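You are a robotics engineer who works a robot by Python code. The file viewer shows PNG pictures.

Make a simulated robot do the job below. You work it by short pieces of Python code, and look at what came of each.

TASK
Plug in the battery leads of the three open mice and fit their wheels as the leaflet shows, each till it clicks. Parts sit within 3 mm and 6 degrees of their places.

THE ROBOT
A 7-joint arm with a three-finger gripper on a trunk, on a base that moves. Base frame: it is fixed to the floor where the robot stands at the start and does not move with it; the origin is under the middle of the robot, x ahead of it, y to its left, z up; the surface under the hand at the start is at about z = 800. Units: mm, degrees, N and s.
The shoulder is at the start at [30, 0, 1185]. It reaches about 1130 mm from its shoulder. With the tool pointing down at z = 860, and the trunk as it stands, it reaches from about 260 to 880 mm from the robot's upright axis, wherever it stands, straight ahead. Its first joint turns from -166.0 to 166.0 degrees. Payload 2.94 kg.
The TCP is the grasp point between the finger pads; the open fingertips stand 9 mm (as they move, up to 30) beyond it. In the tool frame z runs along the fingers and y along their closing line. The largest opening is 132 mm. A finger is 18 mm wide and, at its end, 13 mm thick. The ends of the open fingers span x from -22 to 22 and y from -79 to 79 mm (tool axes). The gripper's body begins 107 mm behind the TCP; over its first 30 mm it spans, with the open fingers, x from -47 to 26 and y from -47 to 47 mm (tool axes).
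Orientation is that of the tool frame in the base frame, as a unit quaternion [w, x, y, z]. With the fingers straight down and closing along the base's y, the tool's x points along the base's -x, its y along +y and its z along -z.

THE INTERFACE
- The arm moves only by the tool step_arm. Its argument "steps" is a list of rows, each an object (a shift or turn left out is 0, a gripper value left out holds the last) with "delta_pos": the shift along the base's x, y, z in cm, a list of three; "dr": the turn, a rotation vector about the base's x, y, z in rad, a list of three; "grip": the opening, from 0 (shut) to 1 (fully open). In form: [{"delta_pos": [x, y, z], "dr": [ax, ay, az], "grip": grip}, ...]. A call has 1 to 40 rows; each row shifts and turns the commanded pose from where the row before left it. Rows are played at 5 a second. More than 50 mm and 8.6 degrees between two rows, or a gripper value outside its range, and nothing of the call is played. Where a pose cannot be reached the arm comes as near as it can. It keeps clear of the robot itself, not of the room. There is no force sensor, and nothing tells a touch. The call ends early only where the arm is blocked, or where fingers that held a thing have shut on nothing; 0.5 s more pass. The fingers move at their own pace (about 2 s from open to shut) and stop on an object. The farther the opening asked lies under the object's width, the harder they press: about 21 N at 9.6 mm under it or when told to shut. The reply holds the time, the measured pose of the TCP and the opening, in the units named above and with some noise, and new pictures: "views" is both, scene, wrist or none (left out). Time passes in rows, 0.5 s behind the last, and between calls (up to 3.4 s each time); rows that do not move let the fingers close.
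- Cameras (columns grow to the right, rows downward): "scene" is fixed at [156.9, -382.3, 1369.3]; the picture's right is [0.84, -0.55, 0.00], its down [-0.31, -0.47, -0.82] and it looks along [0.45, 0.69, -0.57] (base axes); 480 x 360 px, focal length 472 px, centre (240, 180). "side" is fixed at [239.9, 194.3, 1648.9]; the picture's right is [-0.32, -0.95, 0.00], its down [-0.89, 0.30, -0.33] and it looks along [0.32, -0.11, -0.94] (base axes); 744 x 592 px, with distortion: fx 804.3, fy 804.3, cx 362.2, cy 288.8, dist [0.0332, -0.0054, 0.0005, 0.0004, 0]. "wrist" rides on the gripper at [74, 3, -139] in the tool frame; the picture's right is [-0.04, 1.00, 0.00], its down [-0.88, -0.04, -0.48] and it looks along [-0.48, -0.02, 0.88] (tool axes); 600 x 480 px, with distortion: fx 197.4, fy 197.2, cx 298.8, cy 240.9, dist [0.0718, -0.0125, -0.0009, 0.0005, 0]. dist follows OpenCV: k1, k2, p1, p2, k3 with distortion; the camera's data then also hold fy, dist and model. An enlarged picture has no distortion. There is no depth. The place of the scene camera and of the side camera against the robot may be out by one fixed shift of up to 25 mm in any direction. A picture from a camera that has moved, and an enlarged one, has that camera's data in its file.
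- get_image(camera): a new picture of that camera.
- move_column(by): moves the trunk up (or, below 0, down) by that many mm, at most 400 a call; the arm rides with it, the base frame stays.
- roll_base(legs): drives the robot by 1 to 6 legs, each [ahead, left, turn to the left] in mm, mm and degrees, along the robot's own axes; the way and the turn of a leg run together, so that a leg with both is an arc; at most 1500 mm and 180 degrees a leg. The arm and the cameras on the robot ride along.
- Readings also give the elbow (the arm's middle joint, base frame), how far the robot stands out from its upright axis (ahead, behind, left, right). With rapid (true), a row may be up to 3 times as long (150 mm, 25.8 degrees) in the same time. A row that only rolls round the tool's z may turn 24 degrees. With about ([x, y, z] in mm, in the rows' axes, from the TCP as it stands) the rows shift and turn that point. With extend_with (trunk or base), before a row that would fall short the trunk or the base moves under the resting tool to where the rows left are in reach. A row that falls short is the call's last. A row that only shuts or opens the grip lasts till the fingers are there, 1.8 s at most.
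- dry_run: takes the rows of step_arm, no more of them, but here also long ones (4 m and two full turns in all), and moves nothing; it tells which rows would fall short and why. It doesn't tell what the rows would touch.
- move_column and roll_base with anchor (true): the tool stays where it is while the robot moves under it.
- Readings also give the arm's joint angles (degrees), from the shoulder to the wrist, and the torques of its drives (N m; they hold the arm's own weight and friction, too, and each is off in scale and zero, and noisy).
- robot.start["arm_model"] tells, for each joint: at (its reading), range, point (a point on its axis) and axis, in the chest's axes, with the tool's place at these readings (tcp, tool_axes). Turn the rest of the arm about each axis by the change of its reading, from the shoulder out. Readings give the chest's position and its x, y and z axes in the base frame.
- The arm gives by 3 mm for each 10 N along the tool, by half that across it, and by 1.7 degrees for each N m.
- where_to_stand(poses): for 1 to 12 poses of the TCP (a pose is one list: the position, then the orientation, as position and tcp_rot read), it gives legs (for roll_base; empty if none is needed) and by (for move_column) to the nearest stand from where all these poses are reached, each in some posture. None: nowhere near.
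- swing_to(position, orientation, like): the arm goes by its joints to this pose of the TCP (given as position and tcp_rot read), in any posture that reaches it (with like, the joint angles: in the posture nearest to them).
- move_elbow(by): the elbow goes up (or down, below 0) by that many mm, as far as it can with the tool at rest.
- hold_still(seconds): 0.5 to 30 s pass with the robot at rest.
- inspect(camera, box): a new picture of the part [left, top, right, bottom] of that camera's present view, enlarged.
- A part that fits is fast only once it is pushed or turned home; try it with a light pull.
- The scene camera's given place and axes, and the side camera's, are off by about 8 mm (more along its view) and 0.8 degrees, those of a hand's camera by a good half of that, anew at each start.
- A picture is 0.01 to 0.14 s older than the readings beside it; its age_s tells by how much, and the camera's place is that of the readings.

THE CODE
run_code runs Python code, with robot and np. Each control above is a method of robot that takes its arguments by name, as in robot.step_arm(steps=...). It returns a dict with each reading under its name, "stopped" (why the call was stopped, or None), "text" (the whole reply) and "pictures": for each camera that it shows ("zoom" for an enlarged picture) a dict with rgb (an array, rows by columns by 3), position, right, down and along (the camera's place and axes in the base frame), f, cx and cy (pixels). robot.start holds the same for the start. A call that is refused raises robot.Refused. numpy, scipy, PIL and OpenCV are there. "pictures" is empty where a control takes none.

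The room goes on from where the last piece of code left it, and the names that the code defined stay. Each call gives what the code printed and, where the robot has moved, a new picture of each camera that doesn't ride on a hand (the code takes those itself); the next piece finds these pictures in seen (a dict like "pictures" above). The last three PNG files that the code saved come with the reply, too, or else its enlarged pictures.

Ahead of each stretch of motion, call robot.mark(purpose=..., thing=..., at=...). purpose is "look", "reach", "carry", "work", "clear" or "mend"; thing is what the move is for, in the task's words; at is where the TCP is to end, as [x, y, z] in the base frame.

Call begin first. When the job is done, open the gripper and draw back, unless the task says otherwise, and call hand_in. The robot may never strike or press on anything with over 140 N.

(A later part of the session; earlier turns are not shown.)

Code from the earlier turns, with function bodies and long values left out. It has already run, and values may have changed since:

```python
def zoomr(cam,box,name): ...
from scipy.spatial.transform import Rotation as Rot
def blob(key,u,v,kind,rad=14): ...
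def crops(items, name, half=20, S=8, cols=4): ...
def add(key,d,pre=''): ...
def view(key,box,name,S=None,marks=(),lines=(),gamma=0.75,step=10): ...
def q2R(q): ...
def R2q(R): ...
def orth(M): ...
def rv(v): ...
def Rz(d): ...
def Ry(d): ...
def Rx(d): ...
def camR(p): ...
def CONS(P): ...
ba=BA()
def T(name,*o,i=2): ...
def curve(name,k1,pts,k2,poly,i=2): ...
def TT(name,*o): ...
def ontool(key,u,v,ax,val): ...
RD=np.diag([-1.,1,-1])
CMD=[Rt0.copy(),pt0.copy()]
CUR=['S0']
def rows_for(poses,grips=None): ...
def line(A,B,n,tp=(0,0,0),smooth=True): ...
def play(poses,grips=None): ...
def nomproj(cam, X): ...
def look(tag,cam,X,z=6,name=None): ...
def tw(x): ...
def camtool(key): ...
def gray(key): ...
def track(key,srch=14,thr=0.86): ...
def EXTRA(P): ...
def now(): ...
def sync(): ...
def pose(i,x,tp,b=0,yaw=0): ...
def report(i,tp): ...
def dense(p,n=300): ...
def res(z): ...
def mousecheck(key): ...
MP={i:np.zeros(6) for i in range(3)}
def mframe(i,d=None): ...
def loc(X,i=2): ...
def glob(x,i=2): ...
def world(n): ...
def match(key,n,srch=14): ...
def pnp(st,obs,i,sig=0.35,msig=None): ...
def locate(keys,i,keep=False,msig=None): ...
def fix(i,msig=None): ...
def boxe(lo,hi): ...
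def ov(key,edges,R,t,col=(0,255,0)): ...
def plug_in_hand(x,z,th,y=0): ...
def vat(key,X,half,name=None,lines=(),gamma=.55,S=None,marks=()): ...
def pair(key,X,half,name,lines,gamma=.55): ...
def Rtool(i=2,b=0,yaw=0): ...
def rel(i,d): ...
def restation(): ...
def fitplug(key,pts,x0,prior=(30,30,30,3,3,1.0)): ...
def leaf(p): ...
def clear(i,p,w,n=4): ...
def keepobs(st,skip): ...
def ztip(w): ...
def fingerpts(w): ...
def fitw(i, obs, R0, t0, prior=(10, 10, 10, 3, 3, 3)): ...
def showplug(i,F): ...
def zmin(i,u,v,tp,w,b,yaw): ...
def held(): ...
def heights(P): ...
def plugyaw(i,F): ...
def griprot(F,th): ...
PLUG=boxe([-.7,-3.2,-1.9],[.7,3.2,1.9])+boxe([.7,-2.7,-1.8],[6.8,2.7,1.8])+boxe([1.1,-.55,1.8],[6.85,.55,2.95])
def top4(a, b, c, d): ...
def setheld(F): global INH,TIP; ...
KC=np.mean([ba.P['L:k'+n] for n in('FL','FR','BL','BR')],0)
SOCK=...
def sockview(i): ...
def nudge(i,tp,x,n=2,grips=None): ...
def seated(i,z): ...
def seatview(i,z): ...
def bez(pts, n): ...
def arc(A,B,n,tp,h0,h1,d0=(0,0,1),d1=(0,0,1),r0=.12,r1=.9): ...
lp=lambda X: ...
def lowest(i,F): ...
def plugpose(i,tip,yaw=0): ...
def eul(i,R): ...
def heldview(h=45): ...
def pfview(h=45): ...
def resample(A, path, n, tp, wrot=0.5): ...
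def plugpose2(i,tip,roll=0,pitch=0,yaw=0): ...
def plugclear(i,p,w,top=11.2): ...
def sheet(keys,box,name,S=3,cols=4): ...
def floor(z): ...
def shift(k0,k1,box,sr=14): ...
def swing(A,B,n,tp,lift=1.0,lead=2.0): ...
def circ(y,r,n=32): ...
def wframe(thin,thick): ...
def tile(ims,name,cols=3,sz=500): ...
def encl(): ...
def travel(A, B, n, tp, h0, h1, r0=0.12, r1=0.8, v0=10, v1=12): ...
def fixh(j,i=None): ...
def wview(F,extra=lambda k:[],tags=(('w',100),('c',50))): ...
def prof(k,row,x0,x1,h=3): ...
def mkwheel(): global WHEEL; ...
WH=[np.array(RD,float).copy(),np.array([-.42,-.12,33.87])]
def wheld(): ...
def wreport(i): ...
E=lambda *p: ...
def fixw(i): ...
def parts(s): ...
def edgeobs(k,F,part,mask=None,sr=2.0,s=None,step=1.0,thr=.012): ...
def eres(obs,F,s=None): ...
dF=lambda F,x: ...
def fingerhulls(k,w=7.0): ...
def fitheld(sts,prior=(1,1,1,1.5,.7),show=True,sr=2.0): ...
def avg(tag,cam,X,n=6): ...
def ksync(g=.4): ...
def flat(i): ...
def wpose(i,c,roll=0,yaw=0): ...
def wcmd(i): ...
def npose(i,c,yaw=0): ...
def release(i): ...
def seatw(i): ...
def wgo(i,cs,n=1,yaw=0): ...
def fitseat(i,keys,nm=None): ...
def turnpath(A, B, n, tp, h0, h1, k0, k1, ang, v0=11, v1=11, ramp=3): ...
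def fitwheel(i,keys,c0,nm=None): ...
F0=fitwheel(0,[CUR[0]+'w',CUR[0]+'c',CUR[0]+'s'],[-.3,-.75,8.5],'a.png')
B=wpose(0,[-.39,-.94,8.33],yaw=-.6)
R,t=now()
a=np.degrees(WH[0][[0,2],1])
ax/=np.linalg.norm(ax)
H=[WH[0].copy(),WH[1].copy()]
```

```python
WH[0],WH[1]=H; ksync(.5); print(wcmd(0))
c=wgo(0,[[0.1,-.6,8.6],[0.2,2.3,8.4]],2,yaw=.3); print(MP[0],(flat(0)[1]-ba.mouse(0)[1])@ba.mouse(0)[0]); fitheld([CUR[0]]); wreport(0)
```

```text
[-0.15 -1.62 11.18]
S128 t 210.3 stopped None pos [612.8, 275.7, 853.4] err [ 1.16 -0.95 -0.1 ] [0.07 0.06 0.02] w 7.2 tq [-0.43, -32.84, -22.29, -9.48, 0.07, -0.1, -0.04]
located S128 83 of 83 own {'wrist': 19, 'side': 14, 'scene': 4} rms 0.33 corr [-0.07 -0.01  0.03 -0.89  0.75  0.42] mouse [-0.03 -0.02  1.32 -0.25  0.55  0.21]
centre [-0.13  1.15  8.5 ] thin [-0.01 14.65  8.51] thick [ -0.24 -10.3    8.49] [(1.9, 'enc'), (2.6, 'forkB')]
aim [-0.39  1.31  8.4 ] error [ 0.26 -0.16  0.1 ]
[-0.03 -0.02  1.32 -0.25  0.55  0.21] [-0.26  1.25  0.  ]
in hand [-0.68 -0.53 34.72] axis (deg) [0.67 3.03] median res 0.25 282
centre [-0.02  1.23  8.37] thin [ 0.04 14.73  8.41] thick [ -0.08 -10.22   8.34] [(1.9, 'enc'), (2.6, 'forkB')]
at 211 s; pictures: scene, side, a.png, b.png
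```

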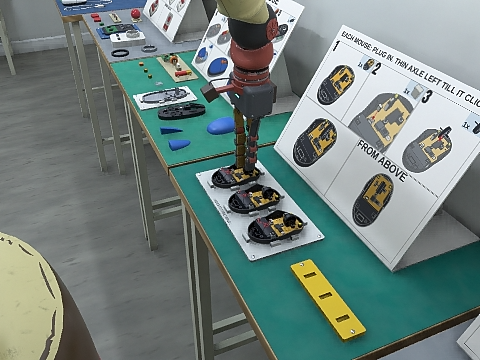

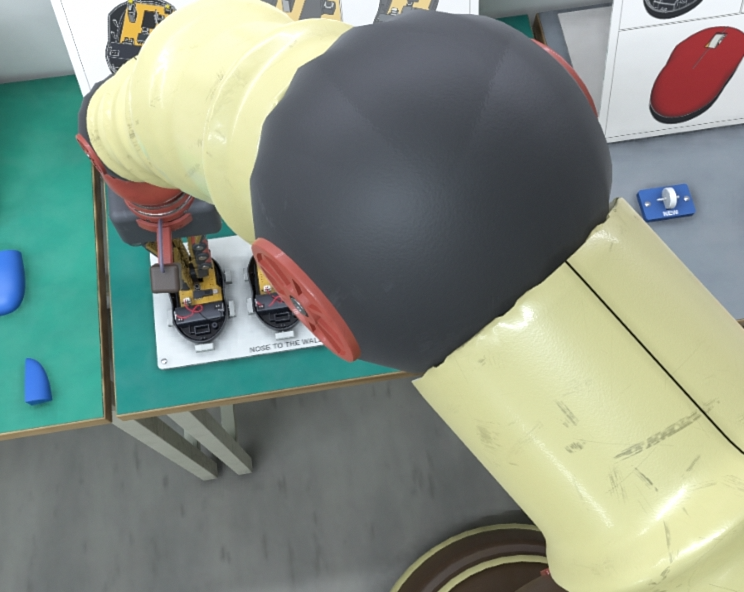

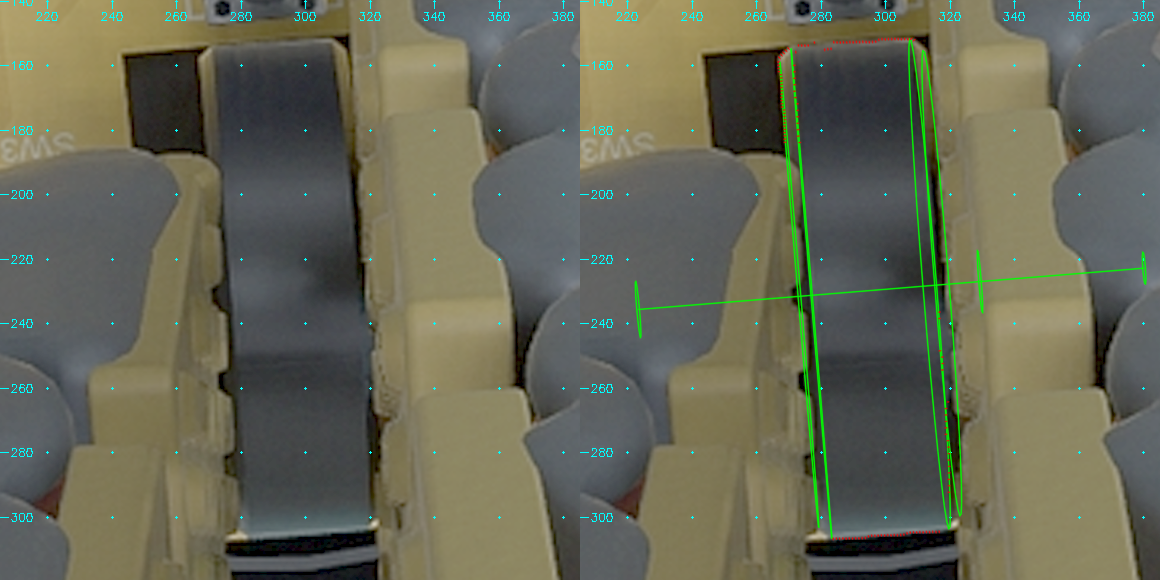

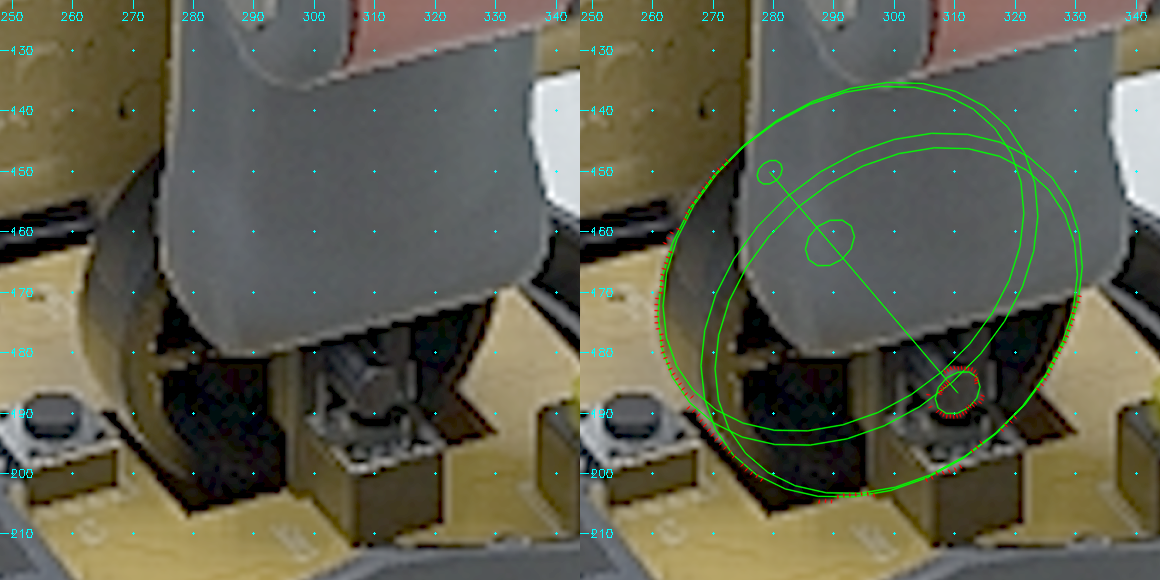

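```python
ksync(.4); B=npose(0,[-.25,6.6,8.0],2.7)
play(line((CMD[0].copy(),CMD[1].copy()),B,3,WH[1])); fixw(0); print('aim',wcmd(0),MP[0]); H=[WH[0].copy(),WH[1].copy()]; fitheld([CUR[0]],show=False); wreport(0); WH[0],WH[1]=H[0].copy(),H[1].copy()
B=npose(0,[0.0,.9,8.2],.3); robot.mark(purpose='work',thing='wheel of the left mouse',at=B[1].tolist())
play(line((CMD[0].copy(),CMD[1].copy()),B,4,WH[1])); fixw(0); print('aim',wcmd(0),MP[0],(flat(0)[1]-ba.mouse(0)[1])@ba.mouse(0)[0]); fitheld([CUR[0]]); wreport(0)
```

```text
S129 t 211.4 stopped None pos [612.3, 277.5, 855.9] err [-0.37 -3.06  2.67] [-0.37  0.16 -0.29] w 7.2 tq [-5.34, -31.56, -23.3, -11.37, 1.46, -0.93, 0.01]
located S129 86 of 86 own {'wrist': 22, 'side': 13, 'scene': 7} rms 0.35 corr [-0.09 -0.06 -0.08  0.34 -0.24 -1.74] mouse [-0.7   0.14  2.61  0.35  0.31  0.68]
centre [-0.02  1.27  8.34] thin [ 0.05 14.77  8.39] thick [ -0.07 -10.18   8.29] [(1.9, 'enc'), (2.5, 'forkB')]
aim [-0.34  4.94  8.  ] [-0.7   0.14  2.61  0.35  0.31  0.68]
in hand [-0.69 -0.57 34.75] axis (deg) [0.57 3.09] median res 0.25 286
centre [-0.01  1.23  8.31] thin [ 0.08 14.73  8.35] thick [ -0.09 -10.22   8.27] [(1.9, 'enc'), (2.5, 'forkB')]
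S130 t 212.4 stopped None pos [612.6, 276.3, 854.3] err [0.68 1.36 0.87] [0.11 0.18 0.16] w 7.2 tq [1.09, -32.73, -23.15, -9.18, 0.1, -0.05, -0.02]
located S130 85 of 86 own {'wrist': 21, 'side': 14, 'scene': 3} rms 0.29 corr [ 0.01 -0.03 -0.08 -0.37 -0.17 -0.6 ] mouse [-0.07  0.02  0.32  0.01  0.76  0.12]
centre [-0.    1.24  8.36] thin [-0.02 14.74  8.4 ] thick [  0.01 -10.21   8.33] [(1.9, 'enc'), (2.6, 'forkB')]
aim [-0.01 -0.02  8.2 ] [-0.07  0.02  0.32  0.01  0.76  0.12] [0.01 0.92 0.  ]
in hand [-0.71 -0.54 34.77] axis (deg) [0.66 3.14] median res 0.26 290
centre [0.02 1.24 8.32] thin [ 0.01 14.74  8.33] thick [  0.03 -10.21   8.31] [(1.9, 'enc'), (2.6, 'forkB')]
at 212 s; pictures: scene, side, a.png, b.png
```

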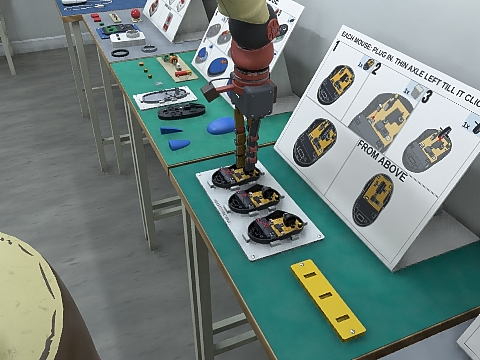

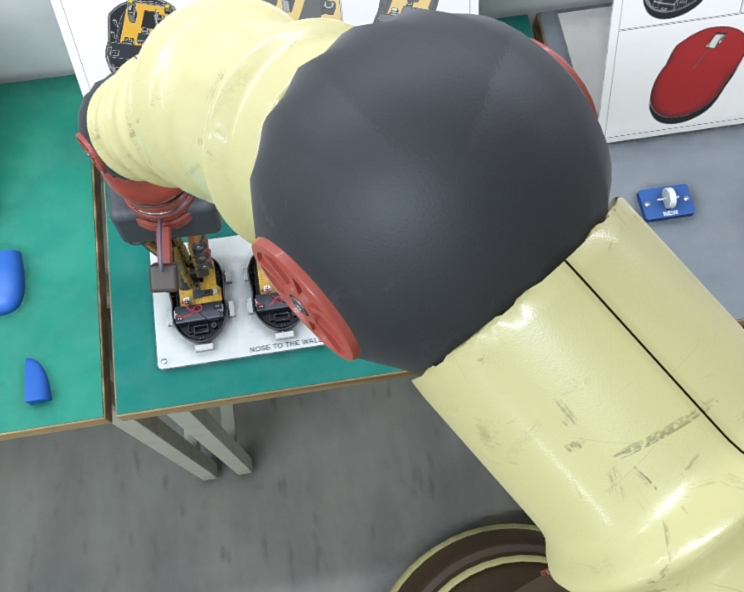

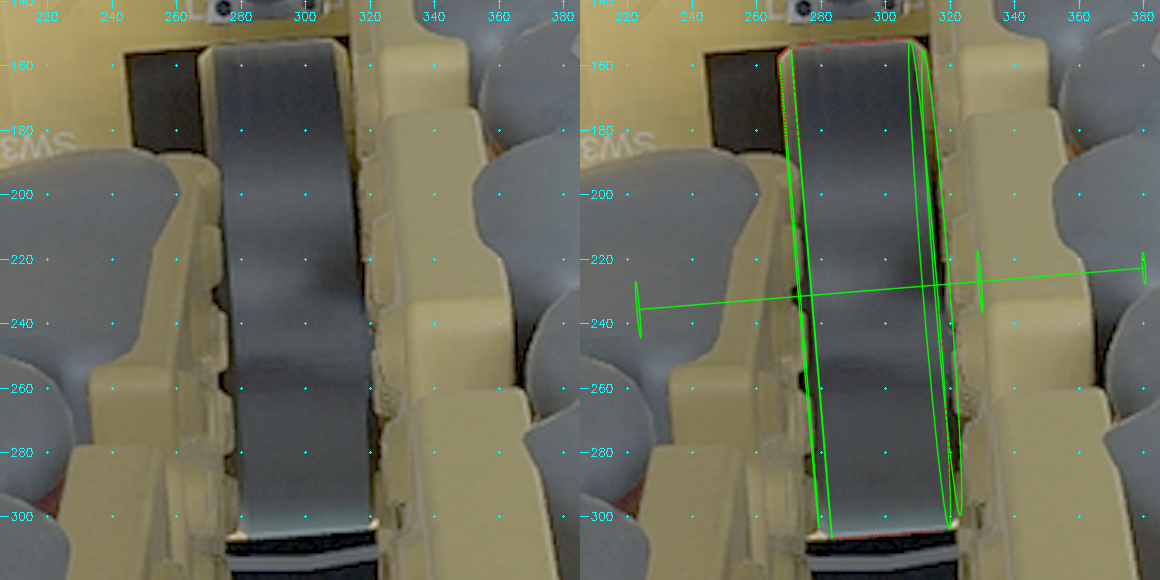

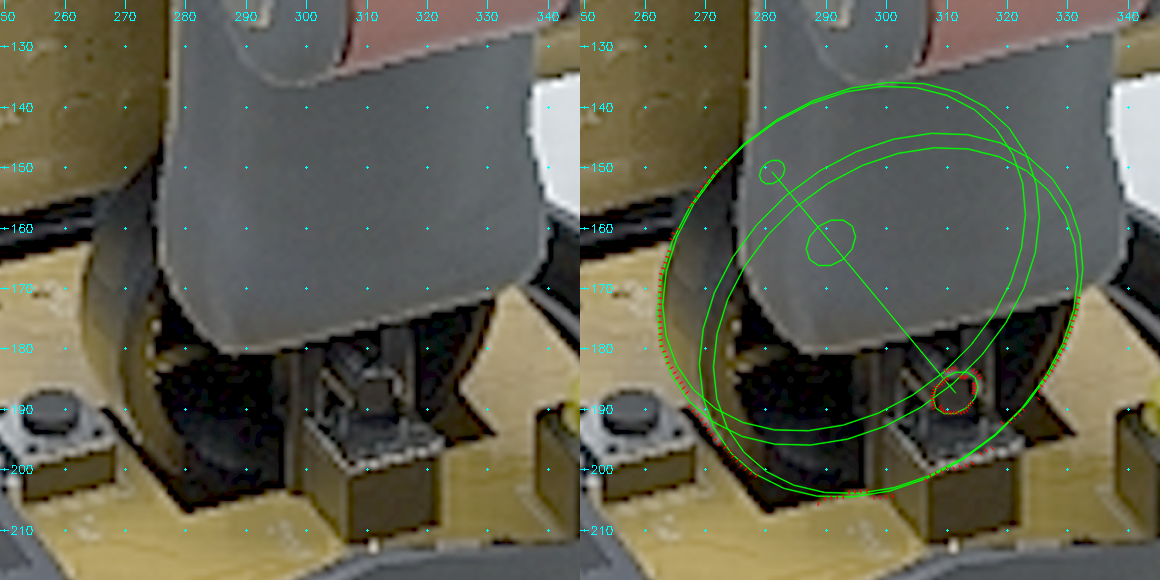

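```python
robot.mark(purpose='clear',thing='wheel of the left mouse',at=(CMD[1]+[0,0,14]).tolist())
ksync(1.0); A=(CMD[0].copy(),CMD[1].copy())
play([A,A],[None,13]); ks=fixw(0); print(MP[0]); F=fitseat(0,[CUR[0]+'w',CUR[0]+'c',CUR[0]+'s'],'a.png'); R,t=now(); print('in tool',(F[1]-t)@R)
```

```text
S131 t 213.3 stopped None pos [611.8, 273.8, 854.7] err [-0.43 -2.33  1.  ] [-0.01  0.03  0.08] w 13.2 tq [-0.44, -31.81, -23.5, -9.91, 0.07, 0.03, -0.09]
located S131 89 of 89 own {'wrist': 24, 'side': 15, 'scene': 4} rms 0.33 corr [-0.01 -0.04 -0.13  0.27  1.03 -0.89] mouse [ 0.03 -0.03 -0.09  0.15 -0.17 -0.05]
centre [-0.05  1.08  8.57] thin [-0.15 14.57  8.56] thick [  0.03 -10.37   8.59] [(2.2, 'enc'), (2.9, 'forkB')]
[ 0.03 -0.03 -0.09  0.15 -0.17 -0.05]
m0 centre [-0.05  1.18  8.21] thin [-0.04 14.68  8.16] thick [ -0.06 -10.27   8.26] 372 0.25
in tool [-0.71 -0.45 35.14]
at 213 s; pictures: scene, side, a.png
```

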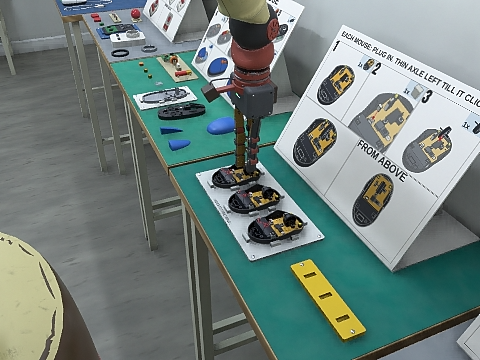

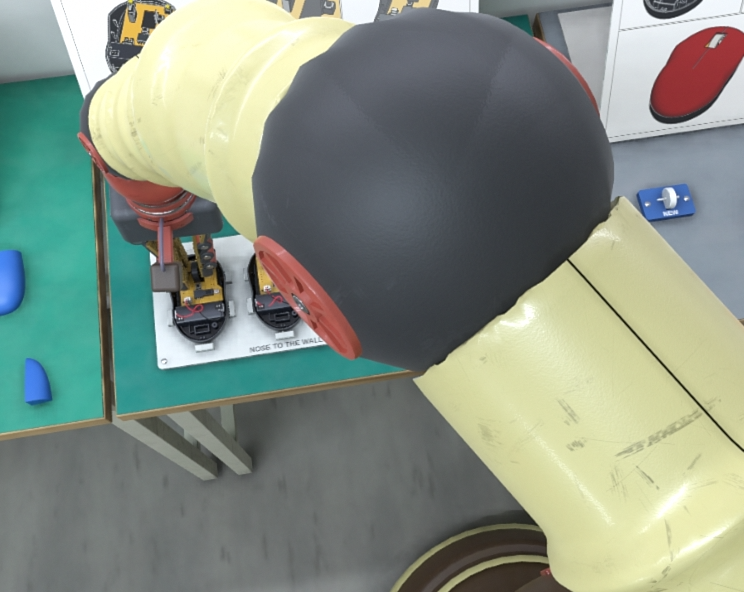

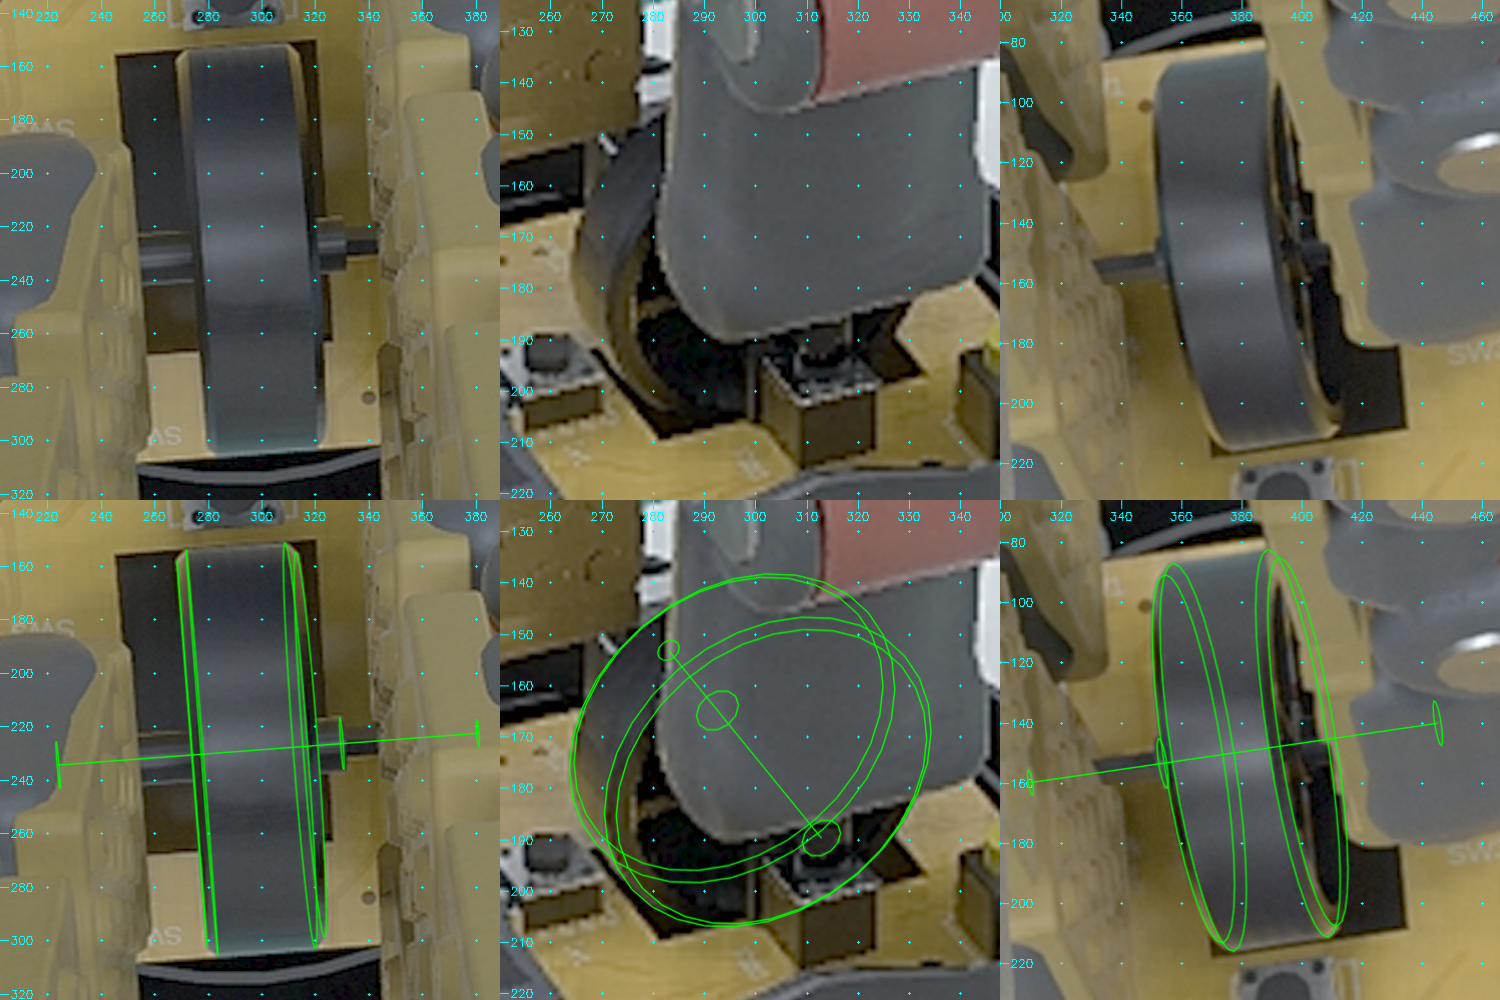

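```python
ims=[]
for i in (0,1,2):
    X=glob([KC[0],KC[1],6],i)
    for tag,cam in(('pw','wrist'),('pc','scene'),('ps','side')):
        if cam=='side' and i>0: kk={1:'S110s',2:'S117sm'}[i]
        else: kk=look(tag+str(i),cam,X,6)
        h=1.0*max(np.linalg.norm(ba.proj(kk,X+8*mframe(i)[0][:,a])-ba.proj(kk,X)) for a in range(3))
        ims.append((kk,X,h,i))
tile([vat(kk,X,h,None,(),.9,S=180/h) for kk,X,h,i in ims],'a.png',3)
tile([vat(kk,X,h,None,ov(kk,PLUG,*seated(i,1.2)),.9,S=180/h) for kk,X,h,i in ims],'b.png',3)
print(KC,np.array(PLUG).reshape(-1,3).min(0),np.array(PLUG).reshape(-1,3).max(0),np.array(SOCK).reshape(-1,3).min(0),np.array(SOCK).reshape(-1,3).max(0))
```

```text
[-30.47  13.21   4.94] [-0.7 -3.2 -1.9] [6.85 3.2  2.95] [-33.28   9.4    4.93] [-27.66  17.02   4.94]
at 213 s; pictures: a.png, b.png
```

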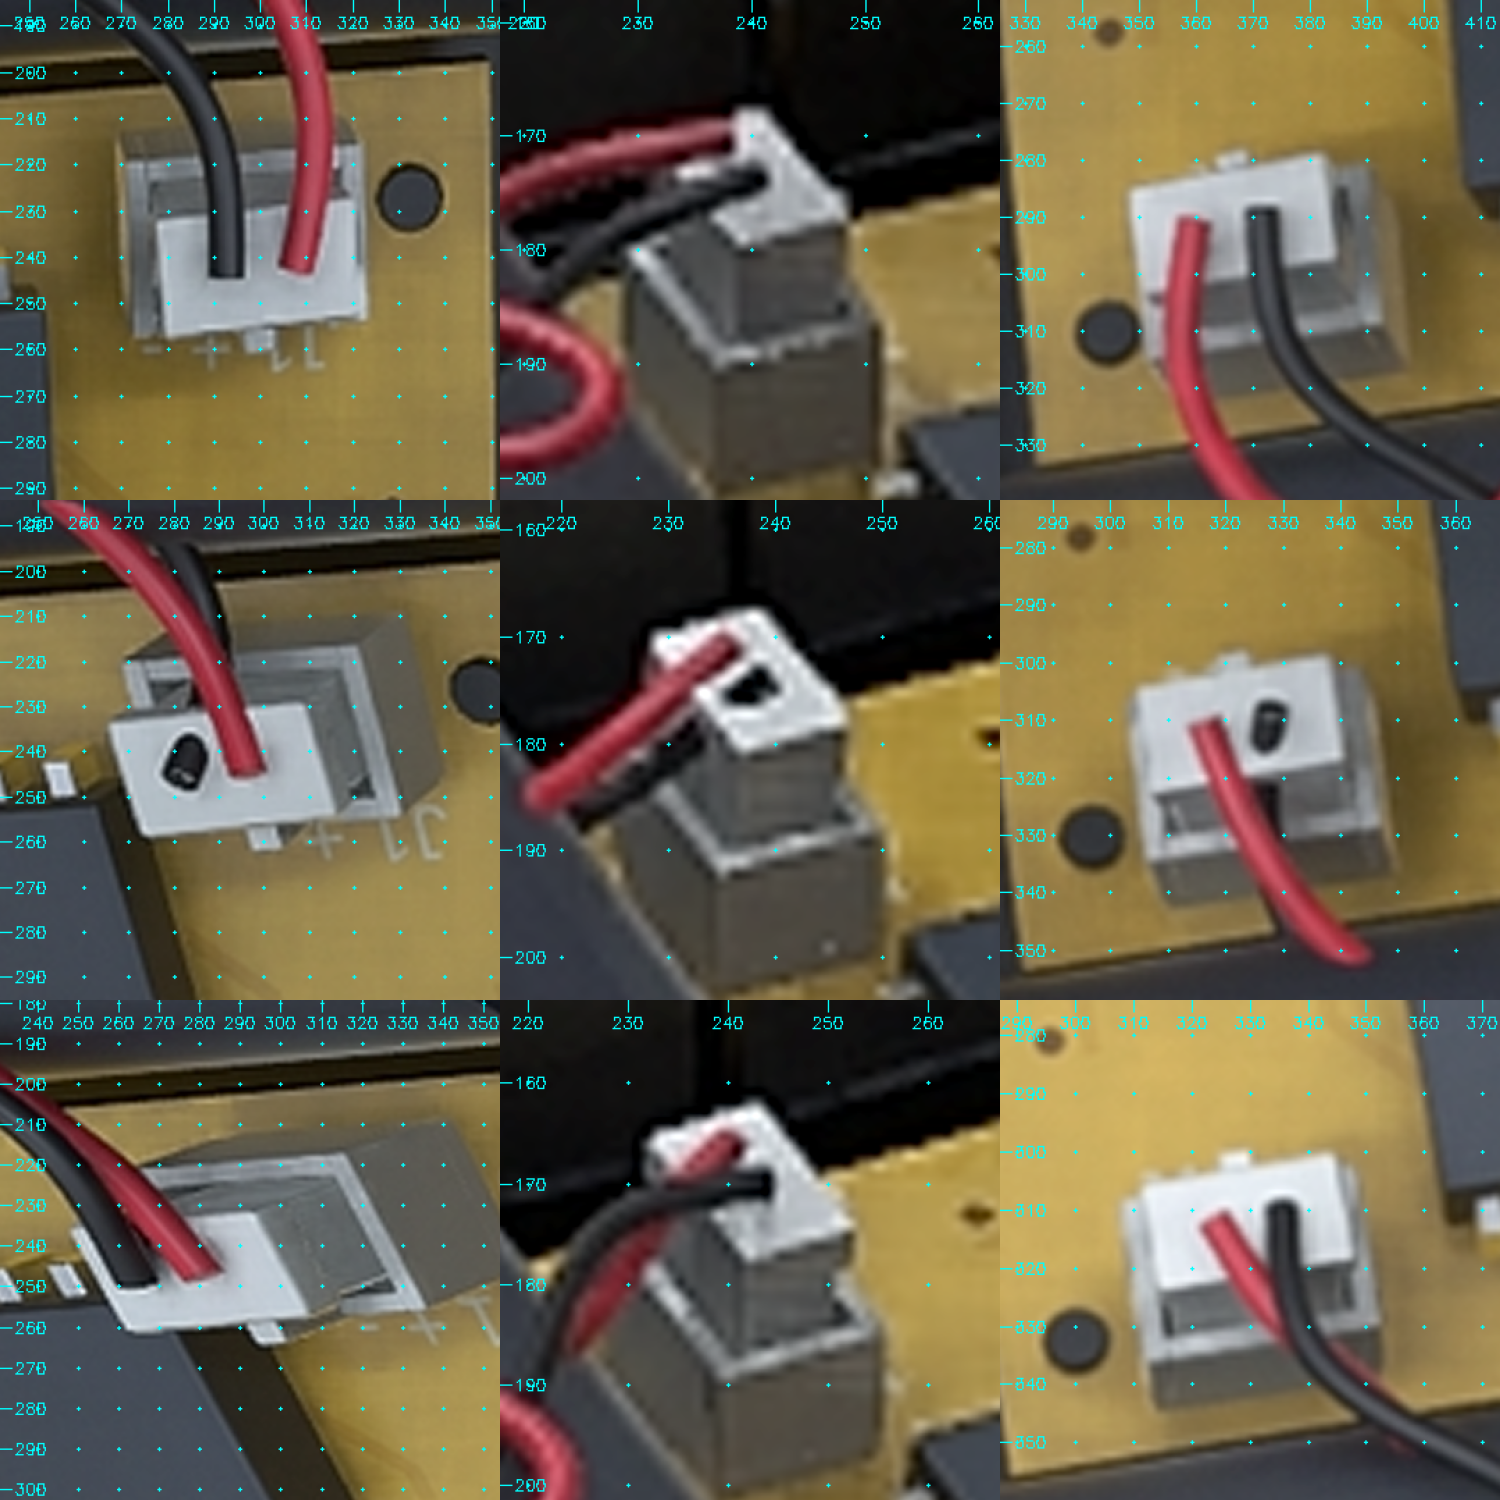

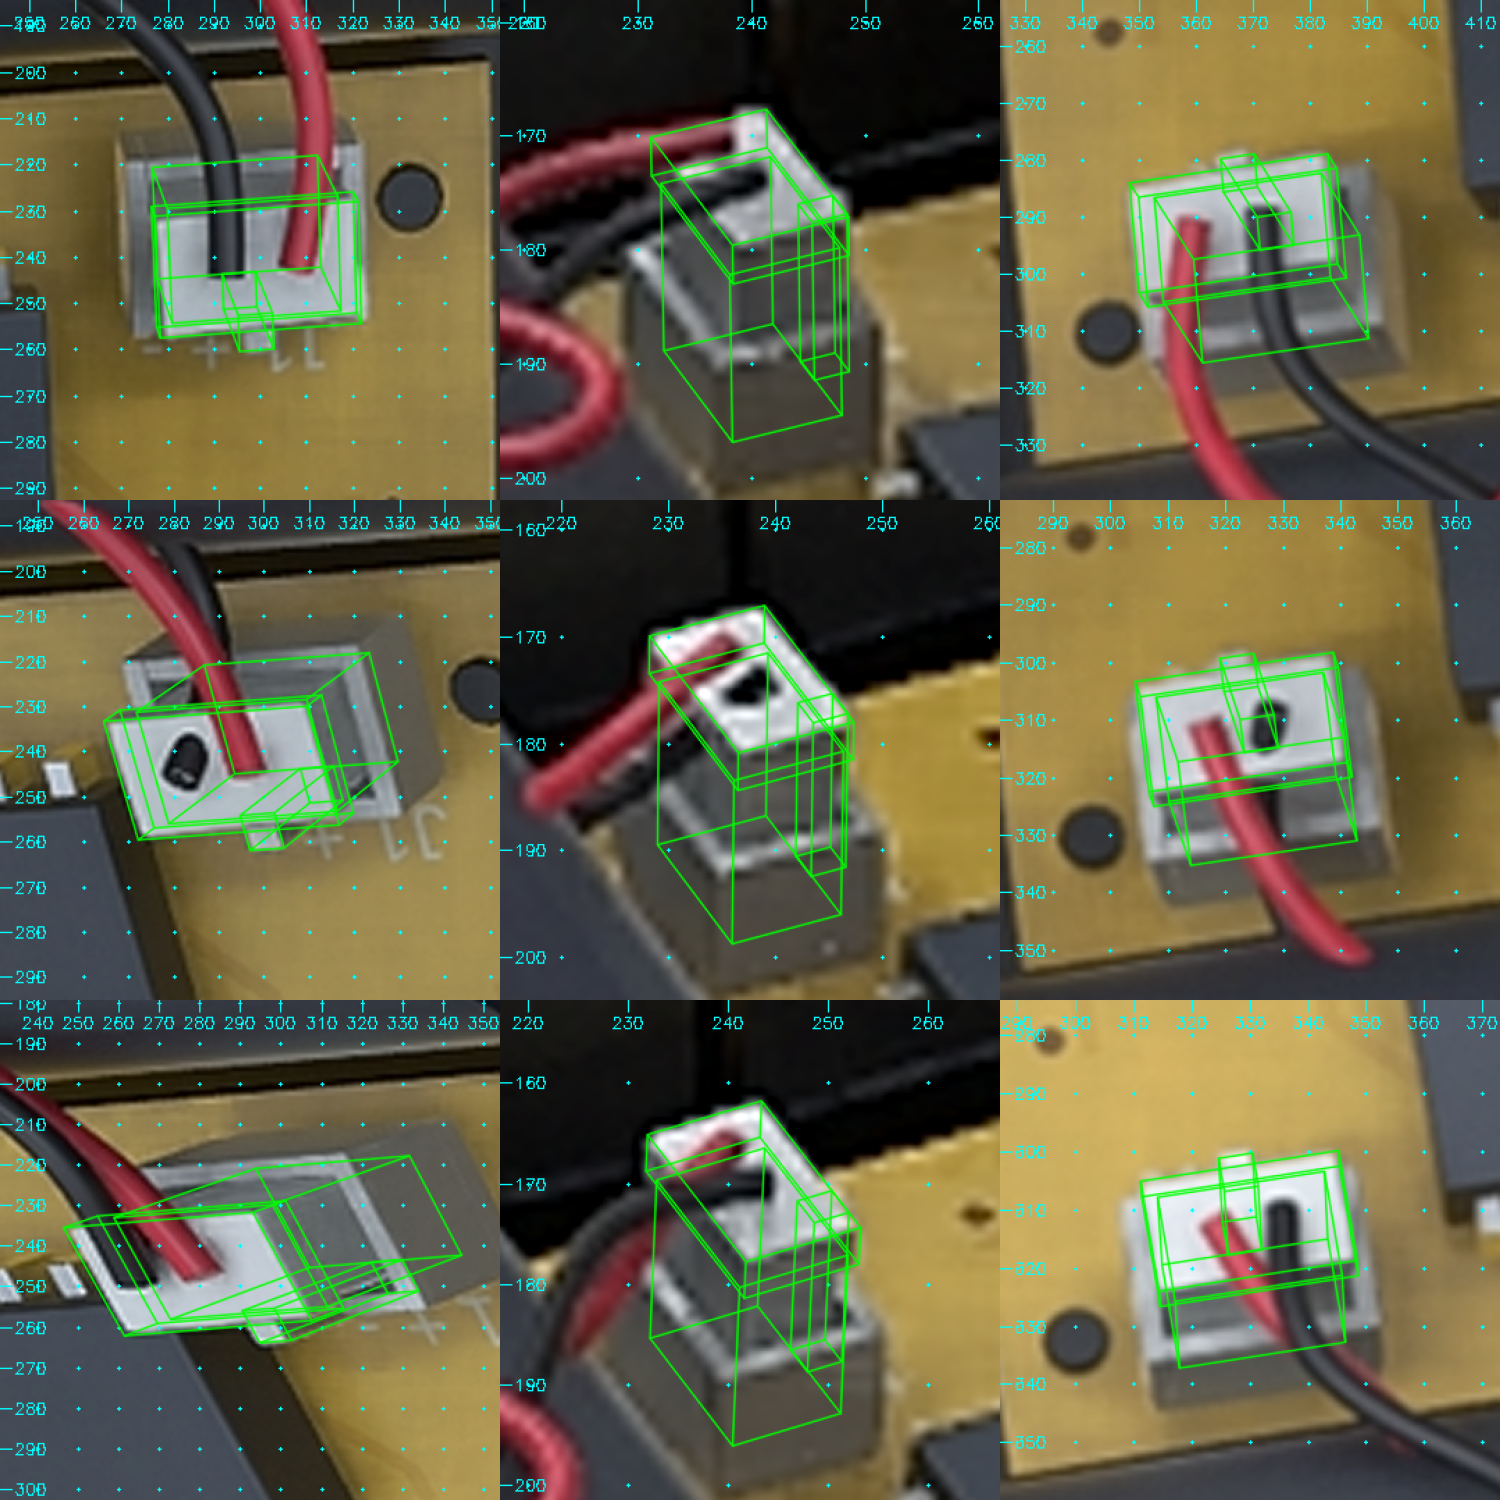

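```python
ksync(.4); A=(CMD[0].copy(),CMD[1].copy()); Rm=ba.mouse(0)[0]
B=(Rm@RD,A[1]+Rm@np.array([-55.,-25,135]))
robot.mark(purpose='clear',thing='the three mice',at=B[1].tolist())
n=13; q=np.arange(1,n+1)/n; e=10*q**3-15*q**4+6*q**5; e=.6*e+.4*(1-np.cos(np.pi*q))/2
D=B[1]-A[1]; w=Rot.from_matrix(B[0]@A[0].T).as_rotvec(); path=[]
for s in e:
    k=np.clip((s-.15)/.85,0,1)**1.6
    path.append((rv(w*k)@A[0],A[1]+np.array([D[0]*k,D[1]*k,D[2]*s])))
print([np.round(p[1]-A[1]).tolist() for p in path])
r=play(path,[None]*4+[100]+[None]*8)
ks=[]
for i in range(3):
    ks+=[look('w%d'%i,'wrist',glob([-20,0,5],i),6),look('c%d'%i,'scene',glob([-20,3,8],i),6),look('s%d'%i,'side',glob([-28,5,8],i),6)]
```

```text
[[0.0, 0.0, 1.0], [0.0, 0.0, 5.0], [0.0, 0.0, 14.0], [-0.0, -0.0, 26.0], [-4.0, -1.0, 41.0], [-10.0, -3.0, 58.0], [-19.0, -5.0, 77.0], [-29.0, -8.0, 94.0], [-39.0, -10.0, 109.0], [-48.0, -13.0, 121.0], [-54.0, -14.0, 130.0], [-57.0, -15.0, 134.0], [-58.0, -16.0, 135.0]]
S132 t 216.1 stopped None pos [554.3, 260.1, 987.8] err [ 0.52  0.02 -0.95] [-0.    0.   -0.32] w 100.0 tq [-0.69, -27.42, -22.4, -11.33, 0.13, 0.0, -0.04]
at 216 s; pictures: scene, side, 1202_zoom.png, 1203_zoom.png, 1204_zoom.png
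```

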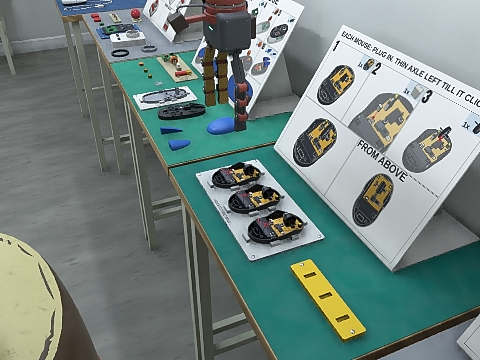

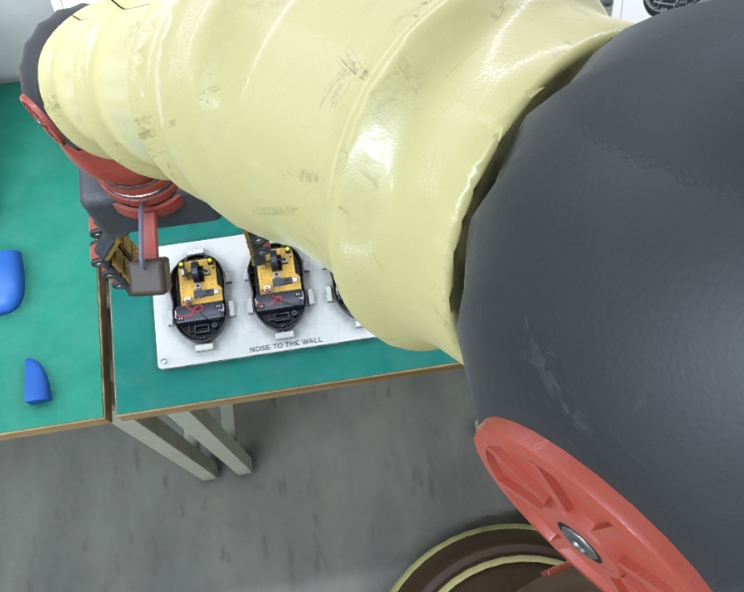

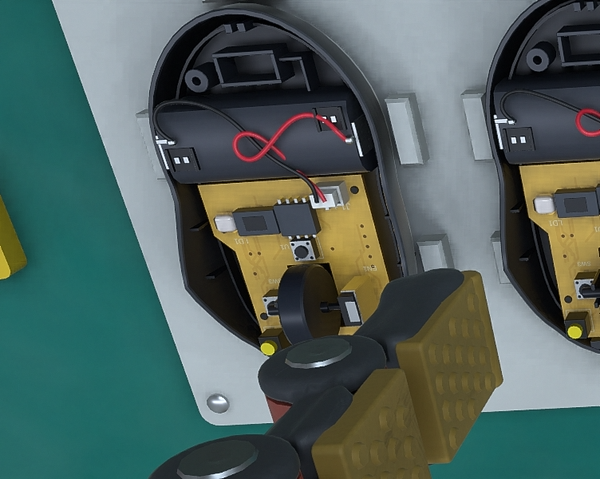

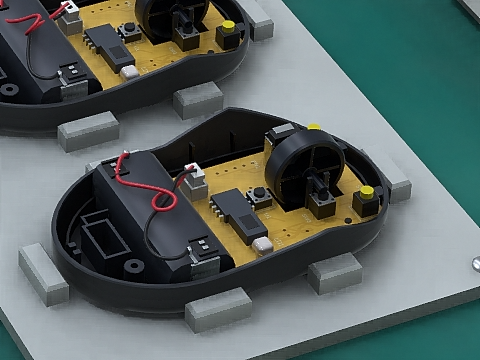

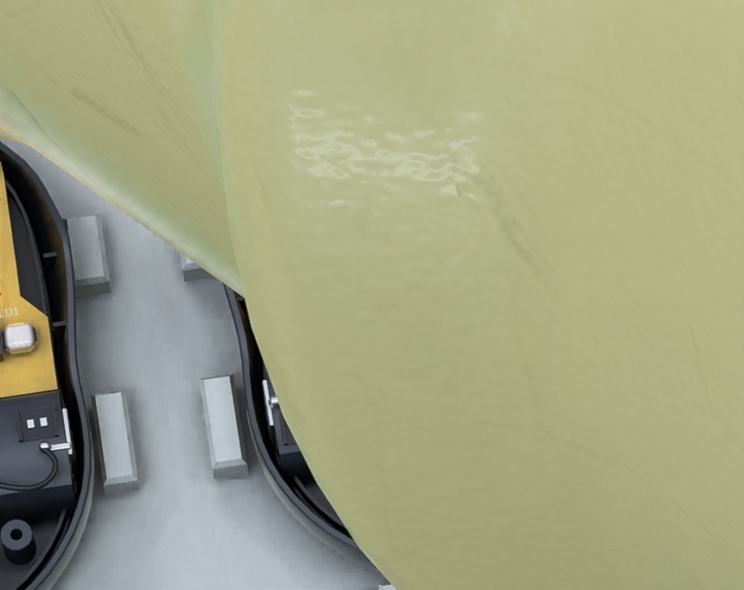

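```python
S=CUR[0]
try:
    locate([S+'w0',S+'w1',S+'w2',S+'c0',S+'s0'],0)
except Exception as e: print(repr(e))
print(MP)
KK={0:[S+'w0',S+'c0',S+'s0'],1:[S+'w1',S+'c1',S+'s1'],2:[S+'w2',S+'c2','S117sm']}
T=[]
for i in range(3):
    F=fitseat(i,KK[i])
    for kk in KK[i]:
        h=1.55*np.linalg.norm(ba.proj(kk,F[1]+12*F[0][:,0])-ba.proj(kk,F[1]))+8
        T.append(vat(kk,F[1],h,None,(),.6,S=200/h))
tile(T,'a.png',3)
from PIL import Image
Image.fromarray(robot.inspect(camera='scene',box=[200,150,330,260])['pictures']['zoom']['rgb']).resize((960,800)).save('b.png')
Image.fromarray(robot.inspect(camera='scene',box=[330,160,420,235])['pictures']['zoom']['rgb']).resize((960,800)).save('c.png')
```

```text
located S132 139 of 141 own {'wrist': 34, 'side': 26, 'scene': 4} rms 0.24 corr [-0.06 -0.08  0.04  1.21 -0.13 -0.35] mouse [-0.05 -0.03 -0.09  0.14 -0.19 -0.03]
{0: array([-0.05, -0.03, -0.09,  0.14, -0.19, -0.03]), 1: array([ 0.08,  0.02,  0.03,  0.22,  0.41, -0.01]), 2: array([ 0.02, -0.  ,  0.44,  0.19, -0.79,  0.03])}
m0 centre [-0.01  1.19  8.24] thin [-0.02 14.69  8.23] thick [  0.   -10.26   8.26] 474 0.25
m1 centre [-0.03  1.22  8.26] thin [-0.04 14.72  8.21] thick [ -0.03 -10.23   8.3 ] 449 0.25
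m2 centre [-0.06  1.2   8.35] thin [-0.09 14.7   8.39] thick [ -0.03 -10.25   8.32] 445 0.25
at 216 s; pictures: a.png, b.png, c.png
```

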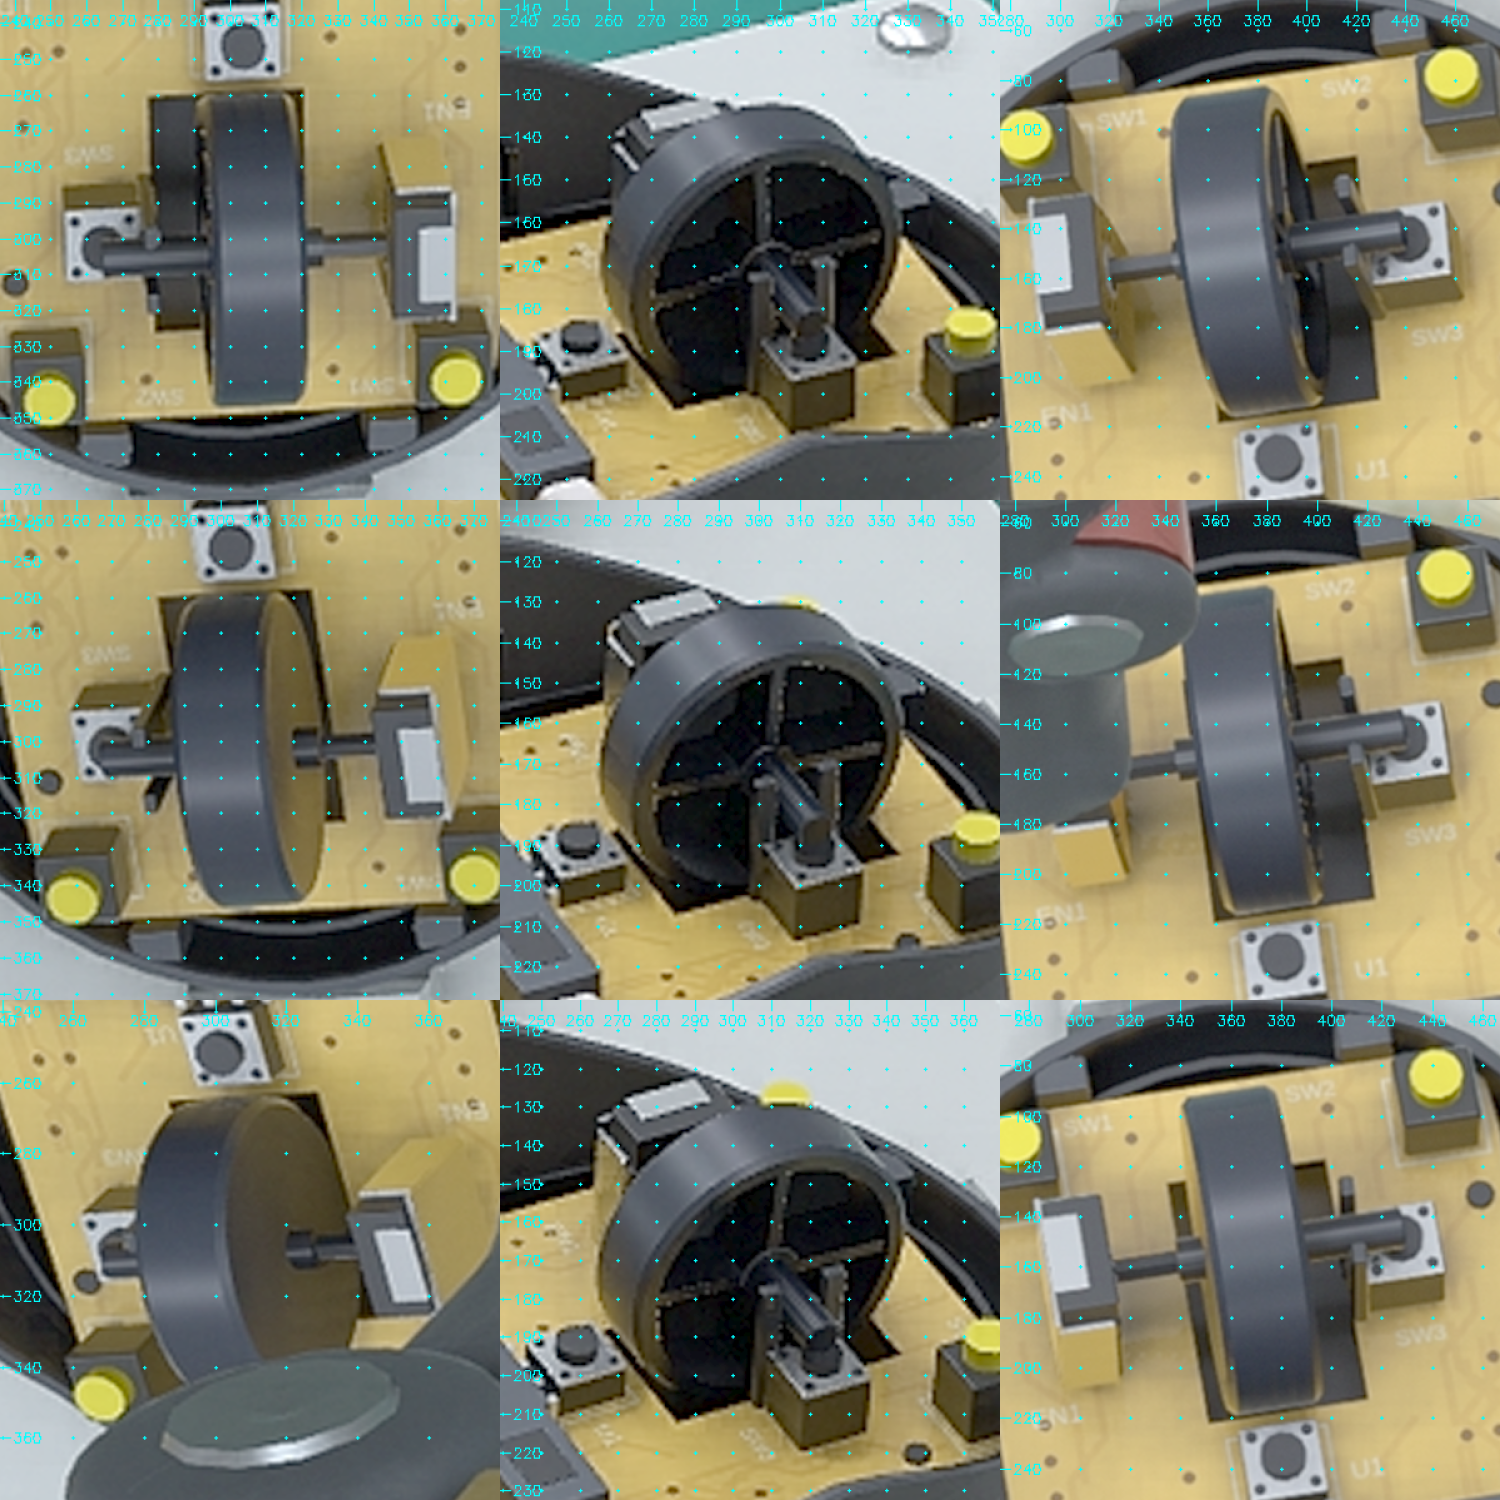

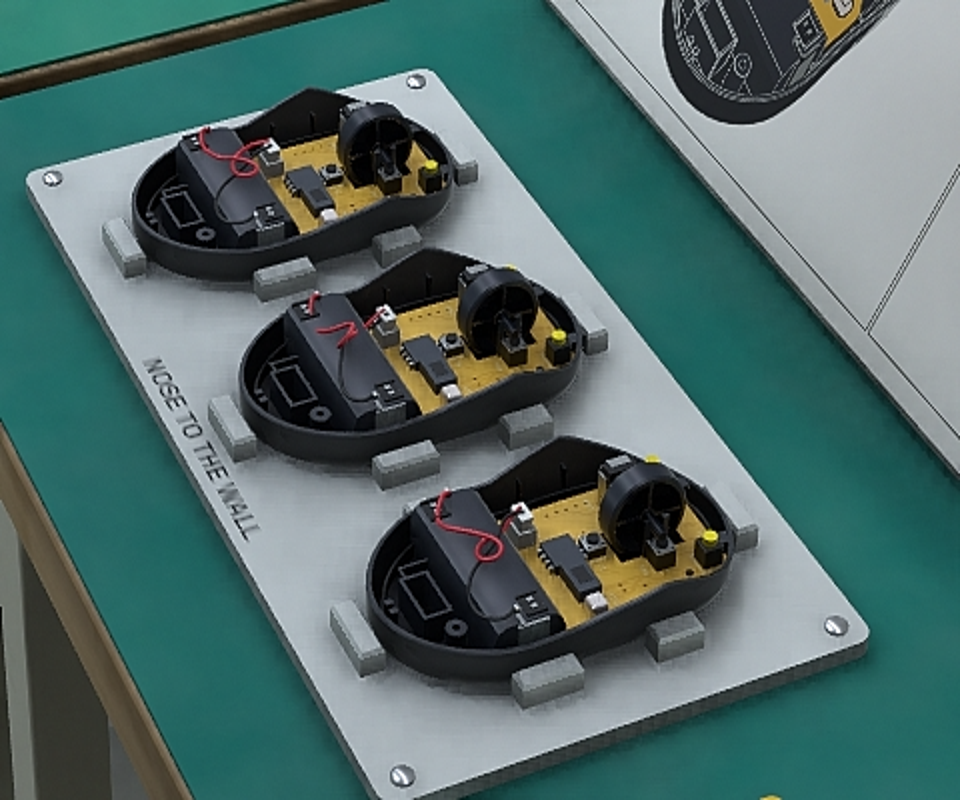

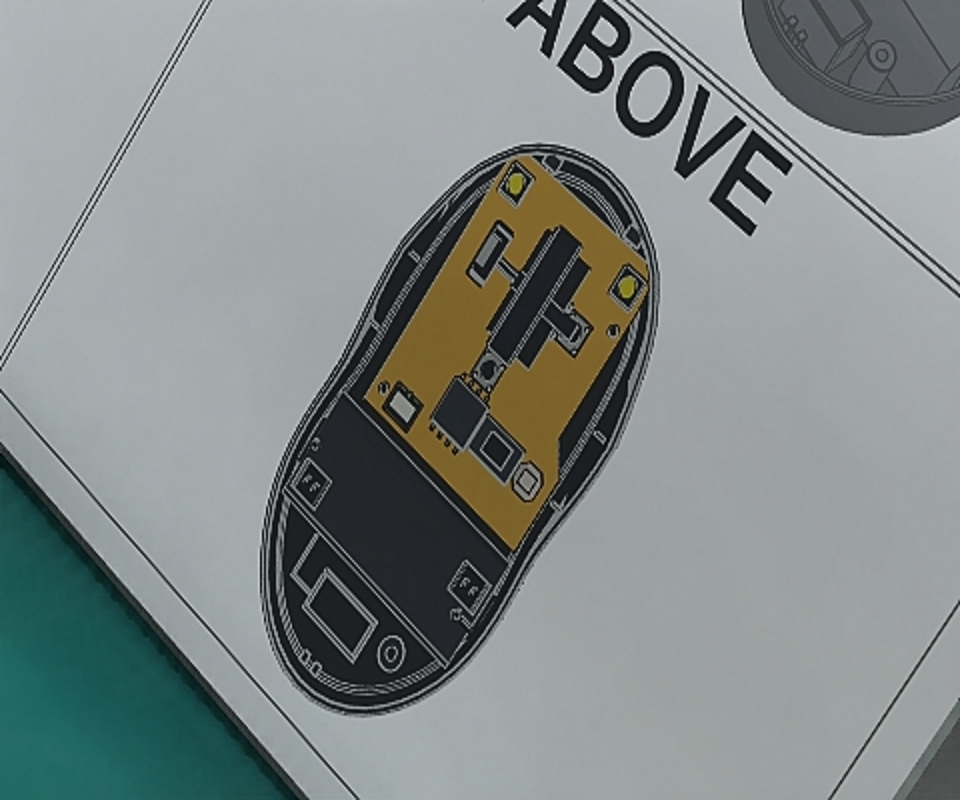

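Request:
hand_in()

```text
Handed in.
```

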